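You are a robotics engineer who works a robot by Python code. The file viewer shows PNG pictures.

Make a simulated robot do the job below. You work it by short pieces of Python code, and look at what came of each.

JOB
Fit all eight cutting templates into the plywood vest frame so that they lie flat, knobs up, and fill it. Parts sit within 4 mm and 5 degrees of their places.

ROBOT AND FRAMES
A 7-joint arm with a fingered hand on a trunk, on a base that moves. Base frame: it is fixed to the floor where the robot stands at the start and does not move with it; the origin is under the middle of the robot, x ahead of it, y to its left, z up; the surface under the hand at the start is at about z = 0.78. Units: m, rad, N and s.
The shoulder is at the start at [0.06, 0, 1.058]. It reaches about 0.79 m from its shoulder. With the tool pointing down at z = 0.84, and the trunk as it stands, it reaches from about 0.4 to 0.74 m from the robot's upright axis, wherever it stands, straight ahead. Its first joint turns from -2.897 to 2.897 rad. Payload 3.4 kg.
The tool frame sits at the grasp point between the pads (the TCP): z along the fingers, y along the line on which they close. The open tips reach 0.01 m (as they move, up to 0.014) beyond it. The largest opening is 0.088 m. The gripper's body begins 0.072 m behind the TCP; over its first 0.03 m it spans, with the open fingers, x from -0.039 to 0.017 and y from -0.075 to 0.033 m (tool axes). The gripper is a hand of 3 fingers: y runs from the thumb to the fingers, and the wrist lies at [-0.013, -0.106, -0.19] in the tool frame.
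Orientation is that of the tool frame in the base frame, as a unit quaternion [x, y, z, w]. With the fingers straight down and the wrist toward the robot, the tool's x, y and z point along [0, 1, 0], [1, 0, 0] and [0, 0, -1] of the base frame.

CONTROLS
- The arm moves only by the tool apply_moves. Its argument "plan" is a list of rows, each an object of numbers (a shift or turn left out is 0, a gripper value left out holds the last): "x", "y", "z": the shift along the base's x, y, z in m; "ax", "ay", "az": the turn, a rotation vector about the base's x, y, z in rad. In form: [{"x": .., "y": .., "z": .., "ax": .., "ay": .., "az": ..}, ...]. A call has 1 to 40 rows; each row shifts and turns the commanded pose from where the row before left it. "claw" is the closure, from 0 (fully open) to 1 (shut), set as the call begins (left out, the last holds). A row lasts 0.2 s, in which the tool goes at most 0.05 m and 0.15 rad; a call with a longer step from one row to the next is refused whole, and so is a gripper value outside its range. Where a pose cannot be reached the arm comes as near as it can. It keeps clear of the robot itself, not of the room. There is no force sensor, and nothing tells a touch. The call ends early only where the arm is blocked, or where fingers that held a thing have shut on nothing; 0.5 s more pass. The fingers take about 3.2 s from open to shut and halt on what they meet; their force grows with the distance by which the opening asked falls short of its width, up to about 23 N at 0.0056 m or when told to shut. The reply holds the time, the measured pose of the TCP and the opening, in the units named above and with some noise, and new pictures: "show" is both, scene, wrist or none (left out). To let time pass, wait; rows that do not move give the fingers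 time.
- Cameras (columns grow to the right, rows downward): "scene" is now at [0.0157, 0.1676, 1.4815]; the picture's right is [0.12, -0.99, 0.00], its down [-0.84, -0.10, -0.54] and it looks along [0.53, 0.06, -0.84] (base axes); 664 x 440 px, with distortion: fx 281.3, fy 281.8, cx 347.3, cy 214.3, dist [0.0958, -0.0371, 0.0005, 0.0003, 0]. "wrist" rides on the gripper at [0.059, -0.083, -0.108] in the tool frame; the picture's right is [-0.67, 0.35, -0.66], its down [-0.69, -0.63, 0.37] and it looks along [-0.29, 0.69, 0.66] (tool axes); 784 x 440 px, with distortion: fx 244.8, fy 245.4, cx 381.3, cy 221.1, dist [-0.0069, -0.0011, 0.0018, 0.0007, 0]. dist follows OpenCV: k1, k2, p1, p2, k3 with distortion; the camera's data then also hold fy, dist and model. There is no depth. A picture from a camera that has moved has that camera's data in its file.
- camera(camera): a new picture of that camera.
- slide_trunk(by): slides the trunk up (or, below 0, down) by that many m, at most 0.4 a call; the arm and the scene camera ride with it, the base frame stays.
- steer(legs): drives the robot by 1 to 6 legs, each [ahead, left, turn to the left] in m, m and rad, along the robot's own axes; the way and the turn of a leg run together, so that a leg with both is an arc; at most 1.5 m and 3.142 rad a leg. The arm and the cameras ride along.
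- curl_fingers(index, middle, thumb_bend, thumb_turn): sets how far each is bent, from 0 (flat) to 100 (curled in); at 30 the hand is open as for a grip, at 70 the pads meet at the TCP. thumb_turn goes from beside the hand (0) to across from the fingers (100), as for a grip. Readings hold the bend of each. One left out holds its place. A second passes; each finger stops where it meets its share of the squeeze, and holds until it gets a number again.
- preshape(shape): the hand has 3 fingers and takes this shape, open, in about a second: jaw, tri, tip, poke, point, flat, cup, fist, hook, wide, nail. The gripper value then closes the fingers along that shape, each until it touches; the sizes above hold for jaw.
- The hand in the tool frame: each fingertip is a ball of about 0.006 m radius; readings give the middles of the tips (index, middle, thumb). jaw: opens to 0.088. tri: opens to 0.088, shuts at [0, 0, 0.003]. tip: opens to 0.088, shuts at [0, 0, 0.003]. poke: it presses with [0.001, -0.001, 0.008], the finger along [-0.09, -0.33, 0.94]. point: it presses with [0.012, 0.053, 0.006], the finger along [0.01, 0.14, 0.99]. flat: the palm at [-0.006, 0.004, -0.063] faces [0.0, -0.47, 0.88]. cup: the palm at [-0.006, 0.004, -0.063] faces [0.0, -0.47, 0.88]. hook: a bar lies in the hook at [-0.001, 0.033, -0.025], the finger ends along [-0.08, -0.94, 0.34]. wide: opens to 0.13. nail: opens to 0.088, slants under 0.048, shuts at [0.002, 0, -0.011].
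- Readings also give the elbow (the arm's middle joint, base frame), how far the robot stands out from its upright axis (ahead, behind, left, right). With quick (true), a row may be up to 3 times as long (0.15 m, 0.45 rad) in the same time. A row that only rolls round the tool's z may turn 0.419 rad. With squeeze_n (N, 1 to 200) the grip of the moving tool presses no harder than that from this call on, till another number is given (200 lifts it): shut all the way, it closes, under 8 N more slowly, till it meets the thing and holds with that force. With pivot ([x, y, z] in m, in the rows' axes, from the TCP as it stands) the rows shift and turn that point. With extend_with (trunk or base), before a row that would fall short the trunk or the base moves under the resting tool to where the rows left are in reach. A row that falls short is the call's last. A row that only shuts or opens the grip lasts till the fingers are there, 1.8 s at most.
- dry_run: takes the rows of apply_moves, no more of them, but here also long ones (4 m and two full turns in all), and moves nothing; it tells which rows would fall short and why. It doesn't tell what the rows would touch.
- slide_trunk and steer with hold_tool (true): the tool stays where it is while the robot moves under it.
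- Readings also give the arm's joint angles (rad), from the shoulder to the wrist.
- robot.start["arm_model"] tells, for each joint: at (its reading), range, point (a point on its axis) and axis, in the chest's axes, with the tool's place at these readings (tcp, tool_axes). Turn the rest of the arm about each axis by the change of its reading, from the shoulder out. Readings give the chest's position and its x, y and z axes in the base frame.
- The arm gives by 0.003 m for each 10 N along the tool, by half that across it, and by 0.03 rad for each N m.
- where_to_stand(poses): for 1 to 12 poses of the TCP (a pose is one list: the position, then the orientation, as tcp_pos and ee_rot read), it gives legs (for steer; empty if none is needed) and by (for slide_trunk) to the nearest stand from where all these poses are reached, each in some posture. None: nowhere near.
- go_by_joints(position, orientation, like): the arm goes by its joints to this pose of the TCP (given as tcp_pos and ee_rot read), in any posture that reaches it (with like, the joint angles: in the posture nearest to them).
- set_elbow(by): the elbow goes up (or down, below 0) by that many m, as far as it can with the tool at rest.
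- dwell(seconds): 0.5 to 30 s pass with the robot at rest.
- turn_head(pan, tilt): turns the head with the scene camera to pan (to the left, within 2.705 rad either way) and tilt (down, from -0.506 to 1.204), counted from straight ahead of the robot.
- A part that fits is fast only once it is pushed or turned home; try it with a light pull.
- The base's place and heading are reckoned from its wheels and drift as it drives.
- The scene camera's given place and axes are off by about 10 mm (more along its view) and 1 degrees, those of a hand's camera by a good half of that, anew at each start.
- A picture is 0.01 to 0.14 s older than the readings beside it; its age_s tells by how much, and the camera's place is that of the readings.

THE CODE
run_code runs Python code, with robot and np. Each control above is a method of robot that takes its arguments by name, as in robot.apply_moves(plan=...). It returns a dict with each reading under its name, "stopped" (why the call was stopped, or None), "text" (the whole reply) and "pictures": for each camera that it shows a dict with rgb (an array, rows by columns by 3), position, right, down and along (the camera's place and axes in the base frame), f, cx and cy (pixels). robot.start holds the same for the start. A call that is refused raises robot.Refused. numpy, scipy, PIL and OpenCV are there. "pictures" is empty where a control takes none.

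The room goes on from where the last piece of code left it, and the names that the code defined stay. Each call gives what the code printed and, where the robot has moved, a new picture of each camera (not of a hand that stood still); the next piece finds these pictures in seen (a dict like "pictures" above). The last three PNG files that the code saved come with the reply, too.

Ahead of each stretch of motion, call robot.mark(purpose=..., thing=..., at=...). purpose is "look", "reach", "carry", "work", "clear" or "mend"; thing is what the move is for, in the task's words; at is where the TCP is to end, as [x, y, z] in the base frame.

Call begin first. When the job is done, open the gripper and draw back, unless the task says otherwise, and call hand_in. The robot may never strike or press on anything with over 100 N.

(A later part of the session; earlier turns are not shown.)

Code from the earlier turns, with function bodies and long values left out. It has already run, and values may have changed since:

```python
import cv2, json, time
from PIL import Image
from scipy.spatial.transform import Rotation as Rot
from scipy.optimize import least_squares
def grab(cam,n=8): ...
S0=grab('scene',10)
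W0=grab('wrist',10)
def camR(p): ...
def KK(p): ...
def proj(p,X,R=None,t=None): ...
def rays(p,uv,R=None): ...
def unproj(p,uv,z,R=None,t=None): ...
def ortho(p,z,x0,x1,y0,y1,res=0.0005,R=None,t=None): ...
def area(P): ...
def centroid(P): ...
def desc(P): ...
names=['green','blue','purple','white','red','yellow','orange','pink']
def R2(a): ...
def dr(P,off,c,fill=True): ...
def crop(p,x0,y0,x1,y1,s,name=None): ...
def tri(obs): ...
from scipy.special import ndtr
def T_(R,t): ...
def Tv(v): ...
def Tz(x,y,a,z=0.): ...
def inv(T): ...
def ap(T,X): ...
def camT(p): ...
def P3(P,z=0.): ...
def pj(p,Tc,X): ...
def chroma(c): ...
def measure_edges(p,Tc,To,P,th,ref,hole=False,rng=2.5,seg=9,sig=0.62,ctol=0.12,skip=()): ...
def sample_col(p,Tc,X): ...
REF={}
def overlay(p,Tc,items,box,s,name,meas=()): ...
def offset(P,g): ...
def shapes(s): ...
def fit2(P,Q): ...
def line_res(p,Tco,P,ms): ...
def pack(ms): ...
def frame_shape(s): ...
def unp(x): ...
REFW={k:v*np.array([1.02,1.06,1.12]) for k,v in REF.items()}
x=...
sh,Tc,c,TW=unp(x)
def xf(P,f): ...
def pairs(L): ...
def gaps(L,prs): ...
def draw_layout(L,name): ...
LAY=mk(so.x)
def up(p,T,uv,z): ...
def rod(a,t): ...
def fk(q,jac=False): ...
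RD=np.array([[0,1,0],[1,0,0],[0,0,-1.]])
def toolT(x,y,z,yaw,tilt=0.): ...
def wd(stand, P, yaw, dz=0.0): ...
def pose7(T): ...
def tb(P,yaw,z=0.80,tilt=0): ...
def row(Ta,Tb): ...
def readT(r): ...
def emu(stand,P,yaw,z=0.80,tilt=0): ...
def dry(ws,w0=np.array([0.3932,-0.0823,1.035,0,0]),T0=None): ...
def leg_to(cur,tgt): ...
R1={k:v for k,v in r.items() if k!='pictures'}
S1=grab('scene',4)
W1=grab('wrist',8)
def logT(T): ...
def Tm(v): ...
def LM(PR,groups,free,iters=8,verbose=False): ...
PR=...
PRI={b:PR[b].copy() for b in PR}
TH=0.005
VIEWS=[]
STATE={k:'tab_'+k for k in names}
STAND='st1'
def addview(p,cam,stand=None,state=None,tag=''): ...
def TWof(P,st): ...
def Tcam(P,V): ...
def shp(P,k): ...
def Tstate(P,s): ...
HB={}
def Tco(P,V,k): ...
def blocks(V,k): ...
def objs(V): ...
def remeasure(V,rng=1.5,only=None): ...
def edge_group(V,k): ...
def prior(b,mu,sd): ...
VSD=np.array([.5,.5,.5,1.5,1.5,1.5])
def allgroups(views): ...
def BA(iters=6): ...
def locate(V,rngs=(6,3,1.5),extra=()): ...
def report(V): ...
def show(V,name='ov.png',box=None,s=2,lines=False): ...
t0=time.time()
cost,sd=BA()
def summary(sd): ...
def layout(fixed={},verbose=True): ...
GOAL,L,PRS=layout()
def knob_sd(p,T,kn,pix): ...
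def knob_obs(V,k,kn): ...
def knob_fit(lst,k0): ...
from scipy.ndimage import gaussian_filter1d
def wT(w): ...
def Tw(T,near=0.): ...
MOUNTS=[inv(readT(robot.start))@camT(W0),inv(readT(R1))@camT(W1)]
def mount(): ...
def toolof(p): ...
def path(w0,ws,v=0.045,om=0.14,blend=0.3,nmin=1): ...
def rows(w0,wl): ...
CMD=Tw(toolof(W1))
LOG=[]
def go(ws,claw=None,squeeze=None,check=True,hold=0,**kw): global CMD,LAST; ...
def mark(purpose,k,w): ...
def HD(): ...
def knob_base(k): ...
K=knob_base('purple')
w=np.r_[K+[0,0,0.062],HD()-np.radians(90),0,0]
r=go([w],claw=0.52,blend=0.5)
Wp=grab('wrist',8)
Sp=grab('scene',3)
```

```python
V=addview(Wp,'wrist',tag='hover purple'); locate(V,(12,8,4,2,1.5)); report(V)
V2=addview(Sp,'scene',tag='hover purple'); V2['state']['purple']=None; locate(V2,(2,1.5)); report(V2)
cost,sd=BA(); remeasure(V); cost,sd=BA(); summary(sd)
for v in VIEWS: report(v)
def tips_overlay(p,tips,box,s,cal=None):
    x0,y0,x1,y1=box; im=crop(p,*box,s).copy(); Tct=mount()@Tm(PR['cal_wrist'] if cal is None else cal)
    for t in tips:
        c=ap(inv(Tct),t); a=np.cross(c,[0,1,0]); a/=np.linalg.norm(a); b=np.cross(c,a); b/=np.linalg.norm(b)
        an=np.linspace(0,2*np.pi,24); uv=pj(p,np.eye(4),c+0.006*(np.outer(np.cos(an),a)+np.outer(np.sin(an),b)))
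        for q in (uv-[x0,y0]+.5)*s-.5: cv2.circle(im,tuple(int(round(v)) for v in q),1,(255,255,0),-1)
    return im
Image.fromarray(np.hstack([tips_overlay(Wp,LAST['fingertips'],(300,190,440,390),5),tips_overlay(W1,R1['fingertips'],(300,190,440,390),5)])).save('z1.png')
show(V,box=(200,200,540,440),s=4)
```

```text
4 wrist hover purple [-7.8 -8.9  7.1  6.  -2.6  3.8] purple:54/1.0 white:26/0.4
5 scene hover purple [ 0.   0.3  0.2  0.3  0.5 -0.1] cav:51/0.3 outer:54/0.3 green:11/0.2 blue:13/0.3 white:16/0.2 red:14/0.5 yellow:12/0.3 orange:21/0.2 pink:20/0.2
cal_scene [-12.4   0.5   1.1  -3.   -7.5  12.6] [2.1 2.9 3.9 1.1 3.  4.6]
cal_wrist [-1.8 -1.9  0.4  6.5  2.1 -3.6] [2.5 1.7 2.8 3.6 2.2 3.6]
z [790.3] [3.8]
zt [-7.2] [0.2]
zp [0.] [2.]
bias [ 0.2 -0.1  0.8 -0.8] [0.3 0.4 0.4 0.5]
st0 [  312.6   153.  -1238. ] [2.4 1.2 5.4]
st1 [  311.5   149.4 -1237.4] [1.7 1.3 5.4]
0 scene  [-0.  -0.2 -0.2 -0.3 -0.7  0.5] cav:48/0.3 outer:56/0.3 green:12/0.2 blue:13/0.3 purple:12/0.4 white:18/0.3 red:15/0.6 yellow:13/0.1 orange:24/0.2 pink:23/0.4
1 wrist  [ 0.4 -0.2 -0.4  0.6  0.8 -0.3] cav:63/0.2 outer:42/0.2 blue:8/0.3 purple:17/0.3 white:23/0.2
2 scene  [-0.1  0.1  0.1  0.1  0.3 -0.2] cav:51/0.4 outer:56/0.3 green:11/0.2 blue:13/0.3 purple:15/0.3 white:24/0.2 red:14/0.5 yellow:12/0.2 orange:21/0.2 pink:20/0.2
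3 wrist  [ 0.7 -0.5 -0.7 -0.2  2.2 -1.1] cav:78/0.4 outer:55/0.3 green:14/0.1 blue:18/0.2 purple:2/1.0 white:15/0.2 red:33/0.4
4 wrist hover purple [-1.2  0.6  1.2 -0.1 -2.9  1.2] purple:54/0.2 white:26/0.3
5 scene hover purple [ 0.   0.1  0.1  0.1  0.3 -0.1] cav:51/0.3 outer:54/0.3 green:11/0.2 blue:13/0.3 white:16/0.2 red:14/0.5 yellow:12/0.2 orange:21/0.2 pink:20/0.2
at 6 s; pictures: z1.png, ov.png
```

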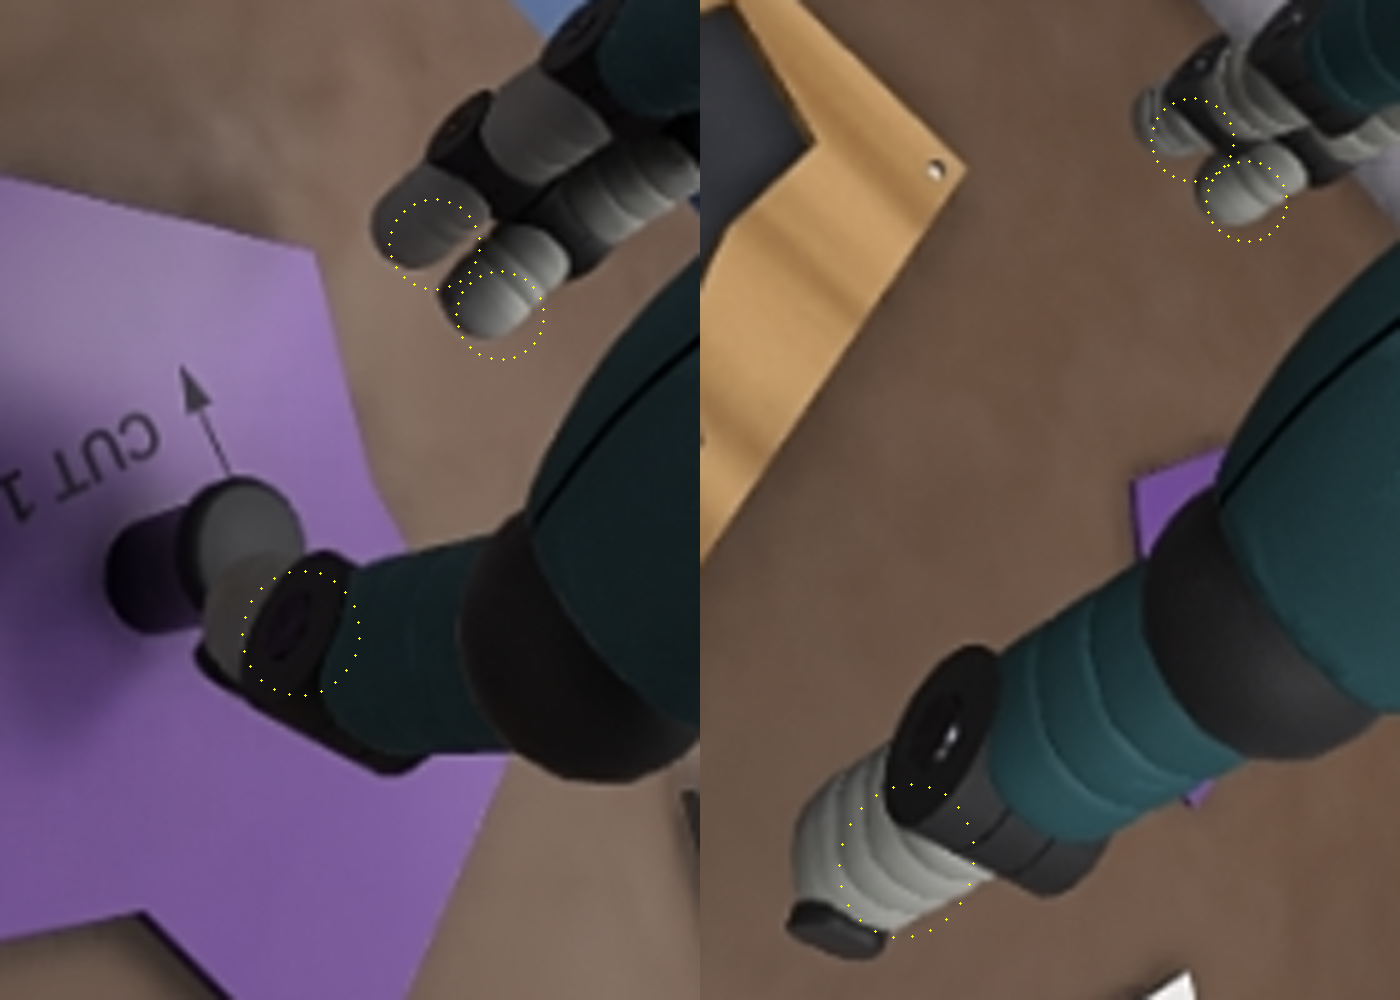

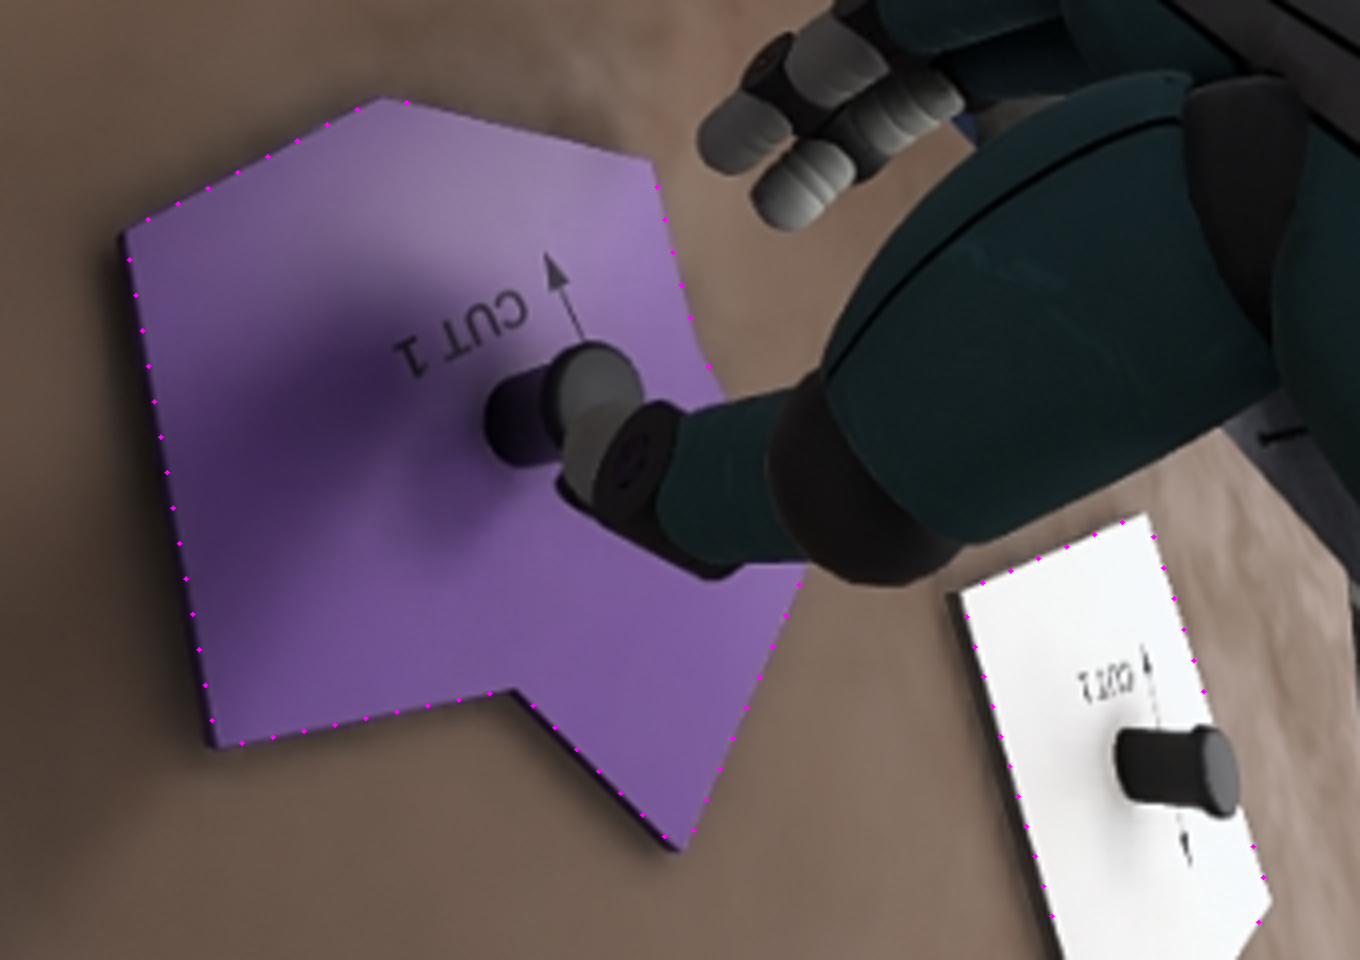

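```python
TIPX=np.array(LAST['fingertips']+R1['fingertips']); TIPU=np.array([(384.0,233.6),(396.8,247.8),(351.6,311.6),(394.0,212.6),(406.8,227.0),(331.6,359.6)]); TIPS=np.array([1,1,2,1.5,1,2.])[:,None]
MNT=mount()
def mount(): return MNT
VSD=np.array([1.5,1.5,1.5,3,3,3])
_ag=allgroups
def allgroups(views):
    return _ag(views)+[(['cal_wrist'],lambda P:((pj(W0,MNT@Tm(P['cal_wrist']),TIPX)-TIPU)/TIPS).ravel(),False)]
cost,sd=BA(); summary(sd)
for v in VIEWS: report(v)
print((pj(W0,MNT@Tm(PR['cal_wrist']),TIPX)-TIPU).round(1))
def TCT(): return MNT@Tm(PR['cal_wrist'])
print('cam in tool',TCT()[:3,3])
def in_tool(V,k):
    T=TCT()@Tco(PR,V,k); return ap(T,np.r_[centroid(shp(PR,k)),0]),T
c,T=in_tool(V,'purple'); print(c*1000,T[:3,2])
print(knob_fit([(V,'white')],np.array([0,0,8,9.3,24,3.])))
Image.fromarray(np.hstack([tips_overlay(Wp,LAST['fingertips'],(300,190,440,390),5),tips_overlay(W1,R1['fingertips'],(300,190,440,390),5)])).save('z1.png')
# plate thickness from a side face
def side_profile(V,k,e,zs=np.arange(-2,14.1,0.5)):
    P=shp(PR,k); Q=np.linspace(P[e],P[(e+1)%len(P)],60)[10:-10]; T=Tco(PR,V,k); o=[]
    for z in zs:
        uv=pj(V['p'],np.eye(4),ap(T,P3(Q,-z*1e-3))).astype(np.float32); ok=(uv[:,1]<438)&(uv[:,0]>1)&(uv[:,1]>1); o.append(cv2.remap(V['p']['rgb'],uv[None,ok,0],uv[None,ok,1],cv2.INTER_CUBIC)[0].mean(0))
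    return ' '.join(f'{z}:{c[0]:.0f}/{c[2]:.0f}' for z,c in zip(zs,o))
for e in set(V['M']['white']['e'][V['M']['white']['w']>2]): print(e,side_profile(V,'white',e))
print(side_profile(VIEWS[3],'cav',11)); print(side_profile(VIEWS[1],'cav',7))
```

```text
cal_scene [-11.7   1.5  -1.2  -3.7  -6.5  13.6] [2.3 1.9 2.4 1.8 2.9 3.9]
cal_wrist [ 0.3  0.5  2.6  4.4  2.9 -3.8] [0.4 0.6 1.3 3.1 2.2 3.1]
z [788.1] [1.4]
zt [-7.4] [0.2]
zp [0.] [2.]
bias [ 0.3 -0.   1.1 -0.6] [0.3 0.4 0.5 0.5]
st0 [  312.4   150.6 -1239.6] [1.9 1.6 4.7]
st1 [  310.4   147.3 -1238.9] [1.4 1.5 4.2]
0 scene  [ 0.6 -0.9  0.1 -0.5 -0.6  0.7] cav:48/0.3 outer:56/0.3 green:12/0.2 blue:13/0.3 purple:12/0.3 white:18/0.3 red:15/0.6 yellow:13/0.1 orange:24/0.2 pink:23/0.4
1 wrist  [ 0.3 -0.3 -1.8  0.6 -0.1  0.2] cav:63/0.2 outer:42/0.2 blue:8/0.3 purple:17/0.3 white:23/0.1
2 scene  [-0.6  0.5 -0.   0.1  0.1  0. ] cav:51/0.3 outer:56/0.3 green:11/0.2 blue:13/0.3 purple:15/0.2 white:24/0.2 red:14/0.4 yellow:12/0.2 orange:21/0.2 pink:20/0.2
3 wrist  [-0.9 -0.6 -3.1  0.4  1.5 -0.5] cav:78/0.4 outer:55/0.3 green:14/0.1 blue:18/0.2 purple:2/0.7 white:15/0.3 red:33/0.4
4 wrist hover purple [-3.2 -2.7  3.1  1.9 -1.9  1. ] purple:54/0.2 white:26/0.3
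5 scene hover purple [-0.5  0.5 -0.1  0.1  0.1  0.2] cav:51/0.3 outer:54/0.3 green:11/0.2 blue:13/0.3 white:16/0.2 red:14/0.5 yellow:12/0.2 orange:21/0.2 pink:20/0.2
[[-0.9  0.8]
 [-0.4  1.1]
 [ 3.5  0.7]
 [ 1.1  1. ]
 [-0.7 -0.9]
 [ 3.6 -1.6]]
cam in tool [ 0.05809946 -0.08101119 -0.10588256]
[-9.07277805 -8.00419908 56.59913127] [ 1.44414284e-04  1.66567893e-03 -9.99998602e-01]
[1.70293220e-02 1.64059265e-01 7.64630400e+00 9.21421654e+00
 2.34769031e+01 2.95662917e+00]
3 -2.0:247/246 -1.5:248/246 -1.0:232/230 -0.5:189/186 0.0:130/126 0.5:77/72 1.0:48/42 1.5:39/33 2.0:41/34 2.5:45/37 3.0:46/37 3.5:47/37 4.0:52/40 4.5:61/47 5.0:71/55 5.5:78/60 6.0:81/61 6.5:83/62 7.0:85/63 7.5:88/65 8.0:92/67 8.5:96/70 9.0:101/73 9.5:105/76 10.0:109/79 10.5:112/82 11.0:115/84 11.5:118/86 12.0:120/87 12.5:121/88 13.0:123/90 13.5:124/91 14.0:125/92
-2.0:141/75 -1.5:132/69 -1.0:122/62 -0.5:111/55 0.0:100/47 0.5:89/39 1.0:79/33 1.5:71/28 2.0:65/25 2.5:59/24 3.0:56/23 3.5:53/24 4.0:51/25 4.5:49/26 5.0:48/28 5.5:46/29 6.0:45/31 6.5:43/32 7.0:42/33 7.5:41/34 8.0:40/35 8.5:40/36 9.0:39/37 9.5:39/38 10.0:39/39 10.5:39/40 11.0:39/41 11.5:39/41 12.0:39/42 12.5:39/43 13.0:39/43 13.5:39/43 14.0:39/44
-2.0:162/86 -1.5:156/83 -1.0:146/77 -0.5:132/66 0.0:116/54 0.5:99/41 1.0:86/32 1.5:77/26 2.0:72/25 2.5:70/26 3.0:69/29 3.5:69/33 4.0:68/36 4.5:66/38 5.0:63/39 5.5:59/39 6.0:55/38 6.5:50/38 7.0:47/38 7.5:44/39 8.0:42/40 8.5:42/41 9.0:41/43 9.5:41/44 10.0:41/45 10.5:41/46 11.0:41/46 11.5:41/46 12.0:41/47 12.5:41/47 13.0:41/47 13.5:41/47 14.0:42/48
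at 6 s; pictures: z1.png
```

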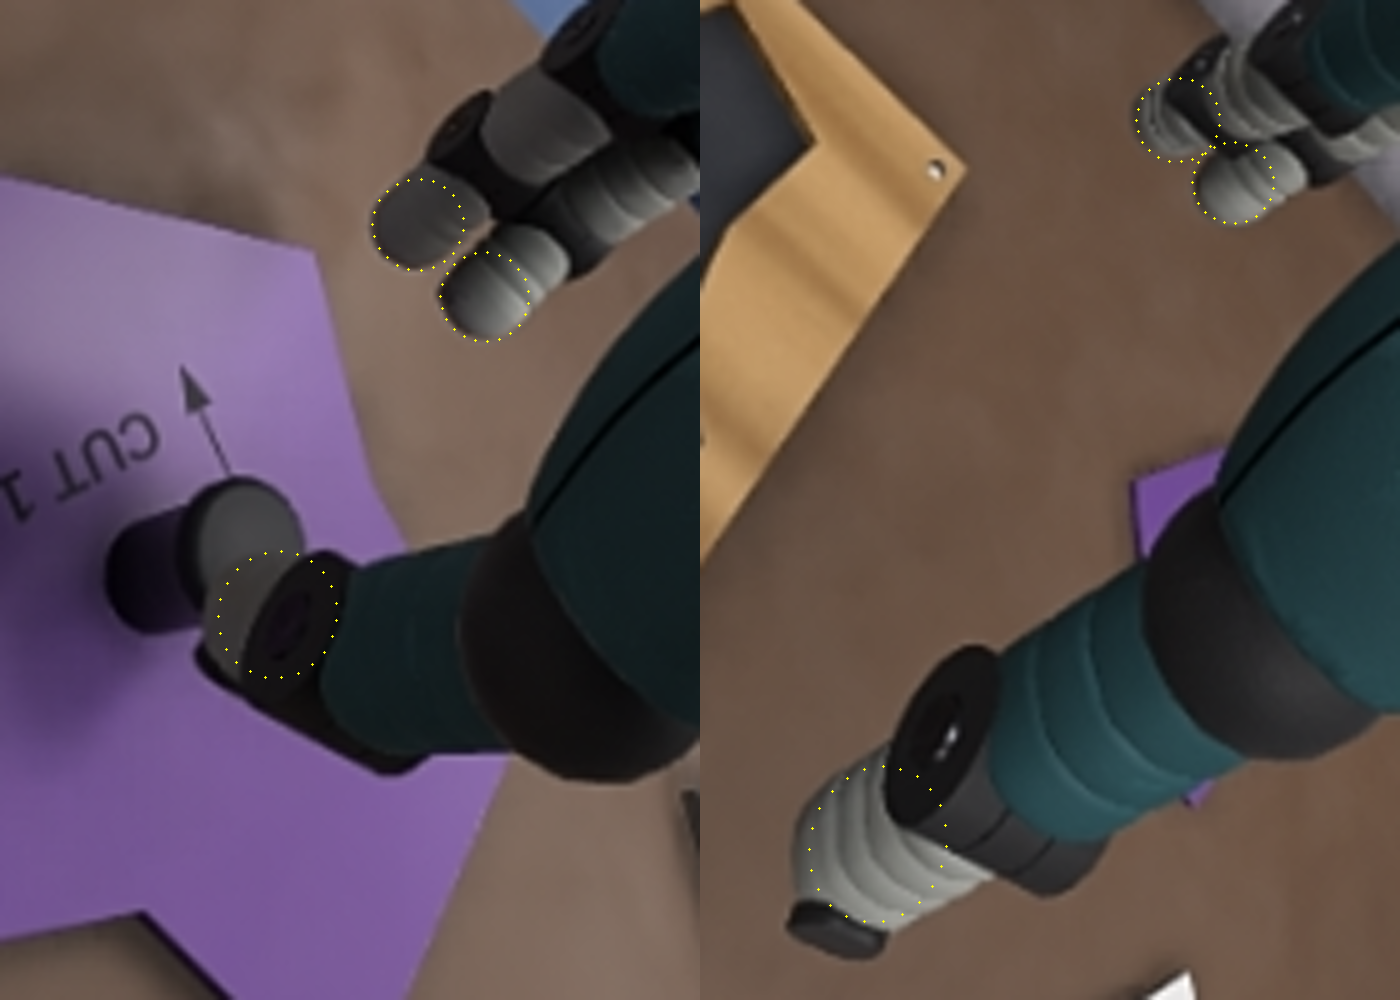

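```python
import copy
PR['in_scene']=np.zeros(3);PR['in_wrist']=np.zeros(3)
_eg=edge_group
def edge_group_i(V,k):
    m=V['M'][k]; o=0 if V['cam']=='scene' else 2; vis=np.clip(m['w'],0,1); sg=-1 if k=='cav' else 1; b='in_'+V['cam']
    def fn(P):
        q=P[b]*1e-3; mm=dict(e=m['e'],xy=m['xy']*[1+q[0],1+q[0],1]+[q[1],q[2],0])
        return (line_res(V['p'],Tco(P,V,k),shp(P,k),mm)-sg*0.1*(P['bias'][o]*(1-vis)+P['bias'][o+1]*vis))/(0.2 if V['cam']=='scene' else 0.15)
    return (blocks(V,k)+[b],fn,True)
edge_group=edge_group_i
P2=copy.deepcopy(PR); g=allgroups(VIEWS); c,sd2=LM(P2,g,sorted({b for x in g for b in x[0]}),8); print(cost,c)
for b in ['in_scene','in_wrist','cal_scene','cal_wrist','z','zt','v1','v3','v4']: print(b,P2[b].round(1),sd2[b].round(1))
edge_group=_eg
P2=copy.deepcopy(PR); VSD=np.array([.3,.3,.3,1,1,1]); g=[x for x in _ag(VIEWS) if x[0] not in (['z'],['cal_wrist'],['cal_scene'])]+[prior('cal_wrist',0,15),prior('cal_scene',0,25)]; c,sd2=LM(P2,g,sorted({b for x in g for b in x[0]}),8); print(c)
for b in ['cal_scene','cal_wrist','z','zt','v1','v3','v4','frame']: print(b,P2[b].round(1),sd2[b].round(1))
VSD=np.array([1.5,1.5,1.5,3,3,3]); print(PR['frame'].round(1))
for r,p in ((R1,W1),(LAST,Wp)):
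    Tch=T_(np.array(r['chest axes']).T,r['chest position']); print((logT(inv(toolof(p))@Tch@fk(np.array(r['joint angles'])))*1000).round(1))
```

```text
249.908643287466 214.46966296091145
in_scene [-5.4  1.4  4.2] [11.3  1.4  7.2]
in_wrist [16.1 18.4 -8.2] [4.5 4.3 2.5]
cal_scene [-13.8   0.6 -14.9  -0.2  -8.   11.5] [2.4 2.  9.3 7.3 3.  4. ]
cal_wrist [  2.9  -0.5   3.4  -2.4 -13.3  -5. ] [0.8 0.7 1.3 3.6 4.7 3.2]
z [793.8] [2.]
zt [-7.3] [0.2]
v1 [-0.3 -0.1 -0.8  0.4 -1.2  0.3] [1.1 1.2 1.1 2.1 1.9 2.1]
v3 [-1.2 -0.8 -1.9  0.2 -0.1 -1.1] [1.  1.1 1.1 1.8 1.8 1.8]
v4 [-1.3 -2.5  2.4  0.8 -2.6  0.7] [1.3 1.1 1.2 2.2 1.9 1.9]
286.10188723013727
cal_scene [-9.6 -0.7  2.8 -2.9 -7.2 13.6] [ 3.7  8.6 11.4  0.9  6.5 10.2]
cal_wrist [ 0.3 -1.5  0.2  6.3  2.6 -2.9] [8.5 5.3 8.7 7.9 4.5 7.9]
z [793.4] [12.9]
zt [-7.1] [0.2]
v1 [ 0.2 -0.  -0.1  0.4  0.6 -0.2] [0.3 0.3 0.3 0.8 0.7 0.7]
v3 [ 0.5 -0.3 -0.5 -0.3  2.  -1.1] [0.3 0.3 0.2 0.7 0.7 0.7]
v4 [-0.6  0.4  0.6 -0.1 -2.6  1.3] [0.3 0.3 0.3 0.9 0.8 0.8]
frame [141.  191.6 115.7 212.1 105.7 252.7 110.8 302.2  55.5 323.1  40.5 282.6
 262.4 161.4 -20.2 343.7] [0.3 0.5 0.3 0.6 0.2 0.7 0.3 0.7 0.2 0.7 0.2 0.6 0.6 0.3 0.1 0.7]
[142.6 193.7 116.9 214.3 106.9 255.3 112.  305.4  56.1 326.4  40.9 285.5
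 265.1 163.  -20.4 347.1]
[ 1.1  0.2 -1.8  0.6 -1.2  0.4]
[ 1.4  1.6  0.5 -2.5  0.8 -1.1]
at 6 s; pictures: none, as the robot has not moved
```

```python
ORIG={c:{k:robot.start['pictures'][c][k] for k in('f','fy','cx','cy','dist')} for c in('scene','wrist')}
def intr(P,c):
    o=ORIG[c]; q=P['in_'+c]*1e-3; f=o['f']/(1+q[0]); fy=o['fy']/(1+q[0])
    return dict(f=f,fy=fy,cx=o['cx']-q[1]*f,cy=o['cy']-q[2]*fy,dist=o['dist'])
edge_group=edge_group_i
def remeasure(V,rng=1.5,only=None):
    V['p'].update(intr(PR,V['cam']))
    for k in (only or objs(V)):
        m=measure_edges(V['p'],np.eye(4),Tco(PR,V,k),shp(PR,k),{'cav':0.0065,'outer':0.012}.get(k,TH),(REF if V['cam']=='scene' else REFW)[k],hole=k=='cav',seg=6 if V['cam']=='scene' else 8,ctol=0.2,rng=rng)
        M=pack(m); M['raw']=m
        if m: M['xy']=rays(ORIG[V['cam']],M['uv'],np.eye(3))
        V['M'][k]=M
def allgroups(views):
    g=[x for x in _ag(views) if not(len(x[0])==1 and (x[0][0]=='frame' or x[0][0].startswith('sh_')))]
    g+=[prior('frame',PRI['frame'],15)]+[prior('sh_'+k,PRI['sh_'+k],5) for k in names]
    return g+[(['cal_wrist','in_wrist'],lambda P:((pj(intr(P,'wrist'),MNT@Tm(P['cal_wrist']),TIPX)-TIPU)/TIPS).ravel(),False),prior('in_wrist',0,8),prior('in_scene',0,5)]
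for it in range(2):
    for v in VIEWS: remeasure(v)
    cost,sd=BA()
def summary(sd):
    for b in ['cal_scene','cal_wrist','in_scene','in_wrist','z','zt','zp','bias']+[b for b in sd if b.startswith('st')]: print(b,PR[b].round(1),sd[b].round(1))
    print(PR['frame'].round(1))
summary(sd)
for v in VIEWS: report(v)
print((pj(intr(PR,'wrist'),TCT(),TIPX)-TIPU).round(1).tolist())
c,T=in_tool(V,'purple'); print(c*1000,T[:3,2])
```

```text
cal_scene [-6.1 -0.2  5.8 -2.4 -8.5 11.1] [2.8 2.1 4.7 3.2 3.  4. ]
cal_wrist [ 0.3  1.2  4.7  4.8 -1.9 -5.5] [0.4 0.6 1.5 3.6 4.3 3.1]
in_scene [-1.   1.8  3.1] [4.1 1.4 2.8]
in_wrist [ 2.7  5.6 -1.2] [3.8 3.7 2.2]
z [792.6] [1.6]
zt [-7.3] [0.2]
zp [0.] [2.]
bias [0.8 0.6 1.8 0.7] [0.3 0.4 0.5 0.5]
st0 [  312.4   146.4 -1237.1] [2.1 1.9 4.8]
st1 [  312.9   144.6 -1236.2] [1.9 1.6 4.3]
[140.4 190.6 115.2 210.9 105.3 251.  110.3 300.6  55.2 321.3  40.2 281.
 261.  160.3 -20.  341.2]
0 scene  [ 0.  -0.3  0.2  0.  -0.6  0.6] cav:48/0.3 outer:56/0.2 green:11/0.3 blue:13/0.1 purple:12/0.3 white:18/0.3 red:15/0.5 yellow:13/0.0 orange:24/0.2 pink:23/0.3
1 wrist  [-0.1  0.2 -0.3  1.  -0.   0.3] cav:63/0.2 outer:42/0.2 blue:8/0.4 purple:17/0.2 white:23/0.1
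2 scene  [-0.2  0.2 -0.  -0.1  0.  -0. ] cav:51/0.3 outer:56/0.2 green:11/0.2 blue:13/0.3 purple:14/0.2 white:24/0.2 red:14/0.2 yellow:12/0.1 orange:21/0.2 pink:20/0.2
3 wrist  [-0.1 -0.1 -1.   0.2  0.9 -1. ] cav:78/0.2 outer:55/0.3 green:14/0.1 blue:18/0.1 purple:2/0.5 white:15/0.2 red:33/0.5
4 wrist hover purple [-0.9 -0.8  0.6 -0.2 -0.9  0.9] purple:61/0.2 white:26/0.2
5 scene hover purple [-0.1  0.1 -0.1 -0.1  0.   0.1] cav:51/0.3 outer:54/0.2 green:11/0.1 blue:13/0.3 white:17/0.2 red:14/0.4 yellow:12/0.2 orange:21/0.2 pink:20/0.2
[[-1.0, 0.4], [-0.4, 0.8], [2.8, 1.0], [1.1, 0.4], [-0.6, -1.3], [2.5, -0.6]]
[-8.6318039  -8.699726   54.34814029] [-1.34078604e-03  8.85785308e-04 -9.99998709e-01]
at 6 s; pictures: none, as the robot has not moved
```

```python
NOM=np.array([140,190,115,210,105,250,110,300,55,320,40,280,260,160,-20,340.])
def allgroups(views):
    g=[x for x in _ag(views) if not(len(x[0])==1 and (x[0][0]=='frame' or x[0][0].startswith('sh_')))]
    g+=[prior('frame',NOM,0.4)]+[prior('sh_'+k,PRI['sh_'+k]*0.98,5) for k in names]
    return g+[(['cal_wrist','in_wrist'],lambda P:((pj(intr(P,'wrist'),MNT@Tm(P['cal_wrist']),TIPX)-TIPU)/TIPS).ravel(),False),prior('in_wrist',0,3),prior('in_scene',0,3)]
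cost,sd=BA(); summary(sd); report(V)
GP=np.array([-0.0015,0.0005,0.015])
def true_tool(V): return TWof(PR,V['st'])@Tcam(PR,V)@inv(TCT())
def grasp_target(V,k):
    c,T=in_tool(V,k); print('knob in tool',(c*1000).round(1))
    w=CMD.copy(); w[:3]+=true_tool(V)[:3,:3]@(c-GP); return w
w=grasp_target(V,'purple'); mid=w.copy(); mid[2]+=0.028
r=go([mid,w],v=[0.015,0.014],claw=0.62)
Wq=grab('wrist',8); V=addview(Wq,'wrist',tag='at purple'); locate(V,(6,3,1.5)); report(V); print(in_tool(V,'purple')[0]*1000, r['fingertips'])
show(V,box=(200,150,540,400),s=4)
```

```text
cal_scene [-4.9 -0.6  9.1 -3.3 -8.1 11.3] [2.1 2.  2.8 2.6 3.  3.9]
cal_wrist [ 0.3  1.1  4.2  6.4  1.  -5.4] [0.4 0.6 1.3 3.2 2.9 3.1]
in_scene [0.1 1.6 2.2] [2.6 1.3 1.9]
in_wrist [-0.2  2.5  0.7] [1.9 1.8 1.2]
z [793.] [1.3]
zt [-7.3] [0.2]
zp [0.] [2.]
bias [0.8 0.6 1.8 0.7] [0.3 0.3 0.4 0.5]
st0 [  313.2   145.4 -1237.3] [1.9 1.4 4.7]
st1 [  314.    144.2 -1236.5] [1.3 1.4 4.2]
[139.9 190.  114.9 210.1 104.9 250.  109.9 299.7  55.  320.2  40.  280.
 260.1 159.8 -19.9 340.1]
4 wrist hover purple [-1.  -0.6  0.5 -0.1 -0.6  0.9] purple:61/0.2 white:26/0.2
knob in tool [-8.5 -8.8 54. ]
rows 5 t=7.3 stopped=None grip=0.0332 meas-cmd [-0.1  0.7  0.  -1.8 -2.8 -2.1] q [0.227, 1.194, -0.349, 0.977, -0.401, 0.81, 1.497] trunk 0.059
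6 wrist at purple [-0.6 -2.  -0.4 -1.2 -0.3  1.3] purple:55/0.4 white:29/0.2
[-1.42722097 -0.50945358 14.59692684] [[0.0045, 0.0227, 0.0031], [-0.0092, 0.0221, 0.0028], [-0.0003, -0.0231, 0.0027]]
at 7 s; pictures: scene, wrist, ov.png
```

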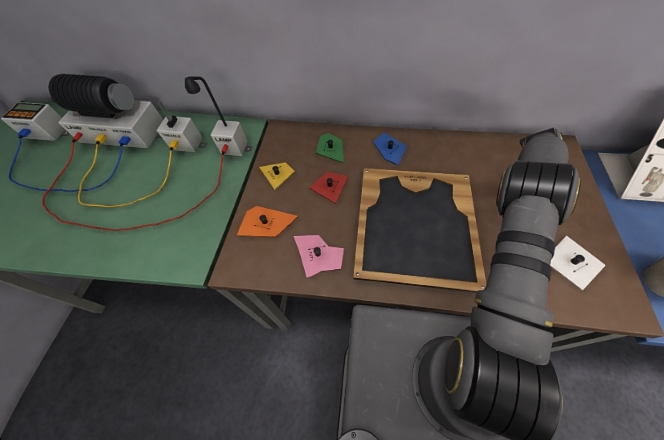

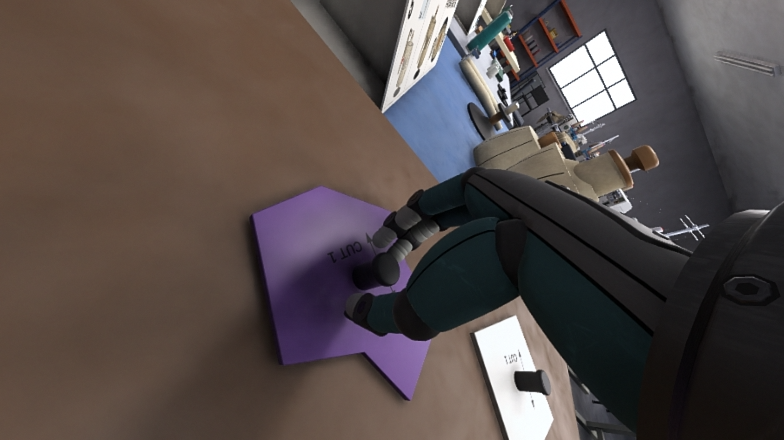

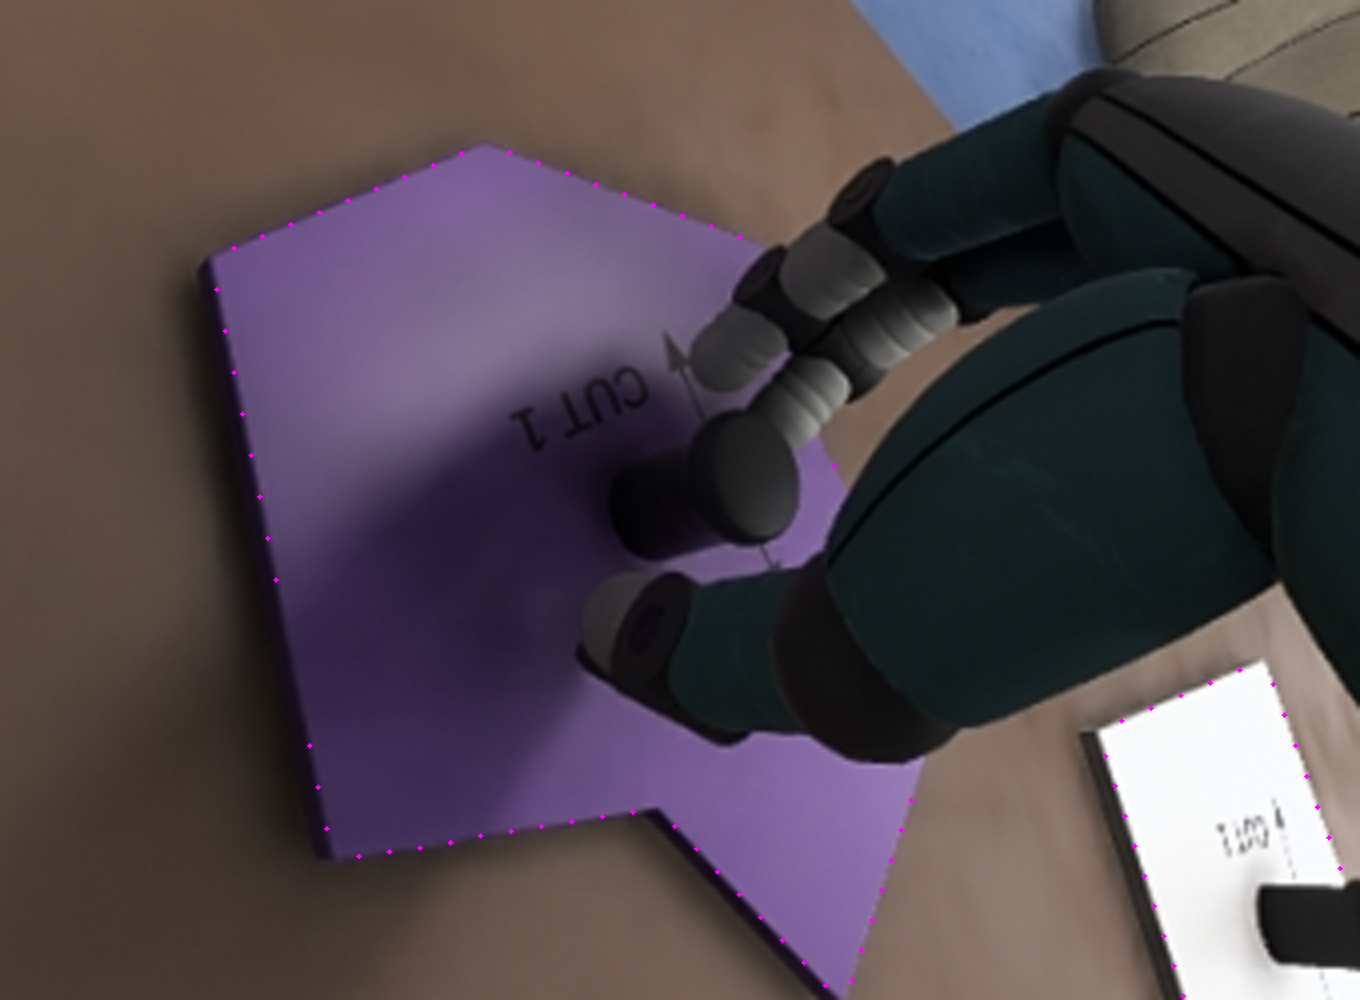

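```python
def start_hand(k,Tco0):
    s=f'hand{len(HB)}_{k}'; HB[s]=Tco0.copy(); PR[s]=np.zeros(6); STATE[k]=s; return s
def fit_hand(V,k,rngs=(6,3,1.5,1.5)):
    s=V['state'][k]
    for rng in rngs:
        remeasure(V,rng,[k]); c,sd=LM(PR,[edge_group(V,k),prior(s,0,np.array([5,5,5,100,100,100]))],[s],12)
    c,T=in_tool(V,k); print('in hand: knob',(c*1000).round(2),'normal(mrad)',(T[:2,2]*1000).round(0),'yaw',np.degrees(np.arctan2(T[1,0],T[0,0])).round(2),'sd',sd[s].round(1),'n',len(V['M'][k]['e']))
Tprev=Tco(PR,V,'purple'); T=TCT()@Tprev; print(np.degrees(np.arctan2(T[1,0],T[0,0])))
r=go([],claw=1.0,squeeze=12); print(r['fingertips'],r['bend'])
start_hand('purple',Tprev); V=addview(grab('wrist',8),'wrist',tag='closed purple'); fit_hand(V,'purple'); locate(V,(2,1.5)); report(V)
show(V,box=(200,150,540,420),s=4)
```

```text
-61.429269843798885
rows 1 t=9.0 stopped=None grip=0.0118 meas-cmd [-0.6  0.9  0.3 -2.  -2.8 -2.3] q [0.225, 1.192, -0.349, 0.983, -0.401, 0.808, 1.499] trunk 0.059
[[0.0057, 0.0118, 0.0024], [-0.009, 0.0103, 0.0026], [0.0008, -0.01, 0.002]] [65.0, 65.0, 66.0, 100.0]
in hand: knob [-1.18  1.28 14.66] normal(mrad) [-6.  6.] yaw -60.21 sd [0.  0.  0.  0.6 1.1 0.5] n 56
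7 wrist closed purple [-0.4 -2.2 -1.2 -0.4 -1.9  2.3] purple:56/0.5 white:29/0.2
at 9 s; pictures: scene, wrist, ov.png
```

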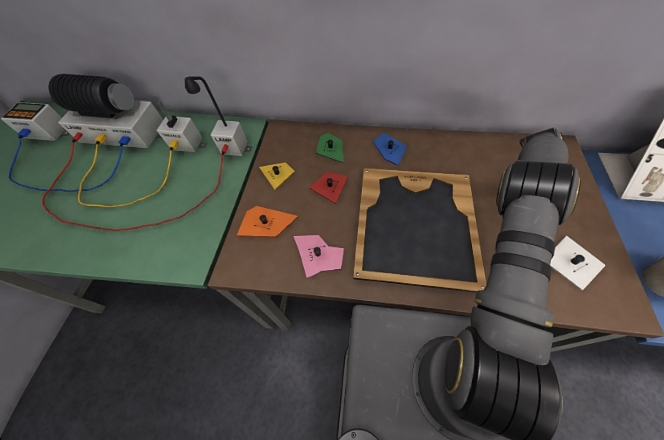

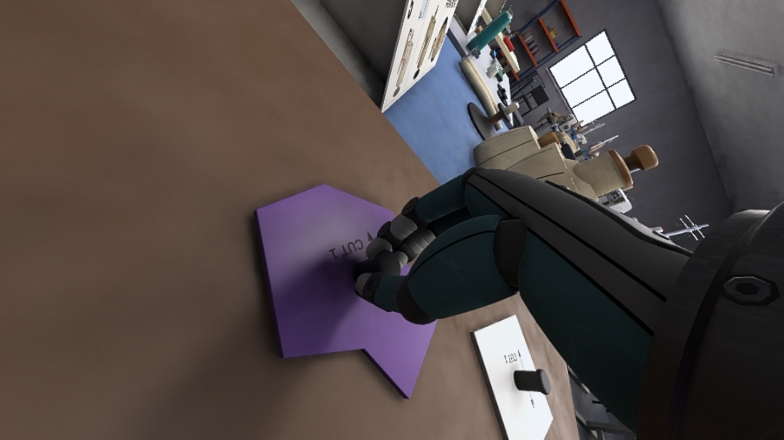

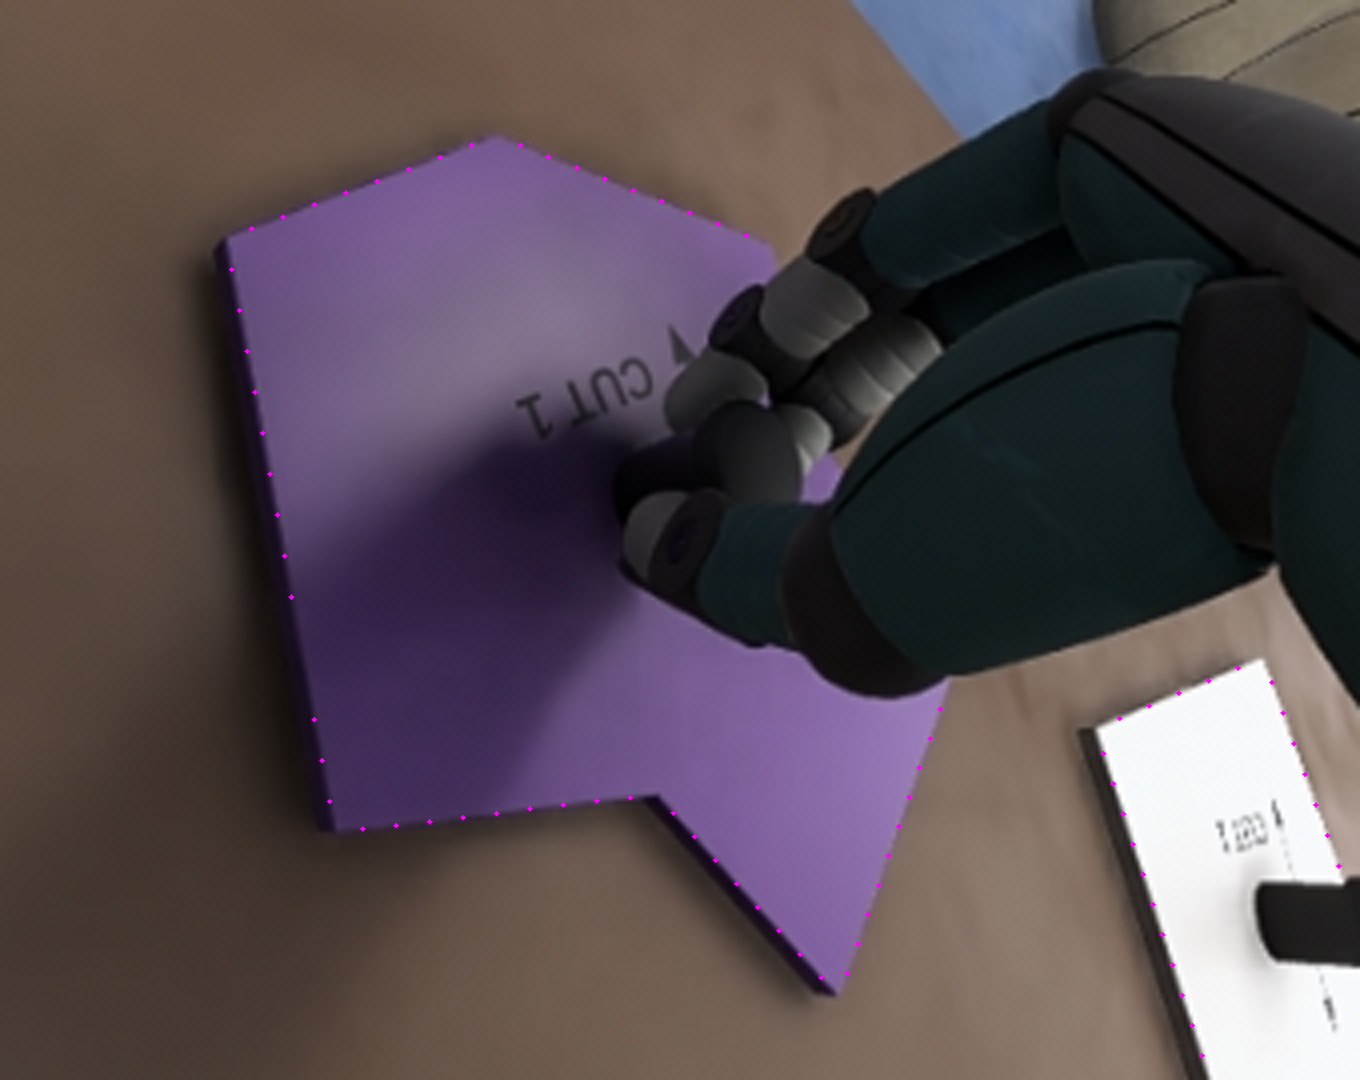

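```python
cost,sd=BA()
GOAL={k:GOAL[k]*[0.98,0.98,1] for k in names}; GOAL,L,PRS=layout()
GP=np.array([-0.0013,0.0012,0.015])
def tool_for(k,pose,z,near,V):
    """tool pose that puts piece k at pose (vest frame), its top at z above the frame's top"""
    return Tw(TWof(PR,STAND)@Tz(*pose,z)@inv(TCT()@Tco(PR,V,k)),near)
w=tool_for('purple',GOAL['purple']+[0.002,-0.009,0],0.015,CMD[3]+np.radians(209),V); print(w,np.degrees(w[3]-HD()))
a=CMD.copy(); a[2]+=0.04; b=w.copy(); b[2]+=0.018
mark('carry','purple',w-[0,0,0.017,0,0,0])
r=go([a,b,w],v=[0.02,0.045,0.015],blend=0.5)
def look_held(k,tag,n=8,rngs=(10,5,2,1.5)):
    start_hand(k,HB[STATE[k]]@Tm(PR[STATE[k]])); V=addview(grab('wrist',n),'wrist',tag=tag); fit_hand(V,k); locate(V,rngs); report(V); return V
V=look_held('purple','over place'); show(V)
```

```text
gap piece, frame [1.55 1.01] rms 0.44
green0-cav14 0.3,0.4; green1-red0 2.1,2.0; green2-white1 1.6,2.0; green3-purple5 1.3,1.1; green4-cav13 1.9,2.0; blue0-orange2 1.6,1.1; blue1-white2 1.5,1.8; blue2-yellow1 1.5,1.0; blue3-cav0 1.0,1.1; blue4-cav1 0.6,1.0; purple0-cav8 0.9,0.9; purple1-cav9 0.7,1.2; purple2-cav10 0.8,0.6; purple3-cav11 1.5,0.7; purple4-cav12 0.9,1.0; purple6-white0 1.3,1.6; purple7-pink6 1.4,1.5; white0-pink0 0.4,3.2; white2-yellow2 1.2,2.0; white3-orange1 2.2,1.5; red1-cav14 0.9,0.8; red2-cav0 1.6,1.6; red3-yellow3 1.2,1.3; yellow0-cav0 0.8,0.9; orange0-pink0 2.0,0.8; orange3-cav1 1.1,1.1; orange4-cav2 0.8,1.4; pink1-cav3 0.8,0.9; pink2-cav4 0.5,1.1; pink3-cav5 0.8,1.5; pink4-cav6 0.8,0.9; pink5-cav7 0.9,1.2
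[ 0.51658074  0.275308    0.82243579  2.42277736 -0.00548531 -0.00501118] 119.68607462106078
rows 32 t=16.1 stopped=None grip=0.0117 meas-cmd [ 3.2 -0.1  0.2 -5.8  1.5  1.6] q [0.583, 1.541, 1.372, 1.103, -0.796, 1.442, -1.681] trunk 0.059
in hand: knob [-0.94 -0.11 13.79] normal(mrad) [19. 21.] yaw -62.33 sd [0.  0.  0.  0.6 1.  0.5] n 59
8 wrist over place [ 0.4 -4.4  2.   2.7  0.4 -0.6] purple:59/0.5 cav:40/0.2 outer:25/0.2 green:22/0.3 orange:10/0.5 pink:24/0.7
at 16 s; pictures: scene, wrist, ov.png
```

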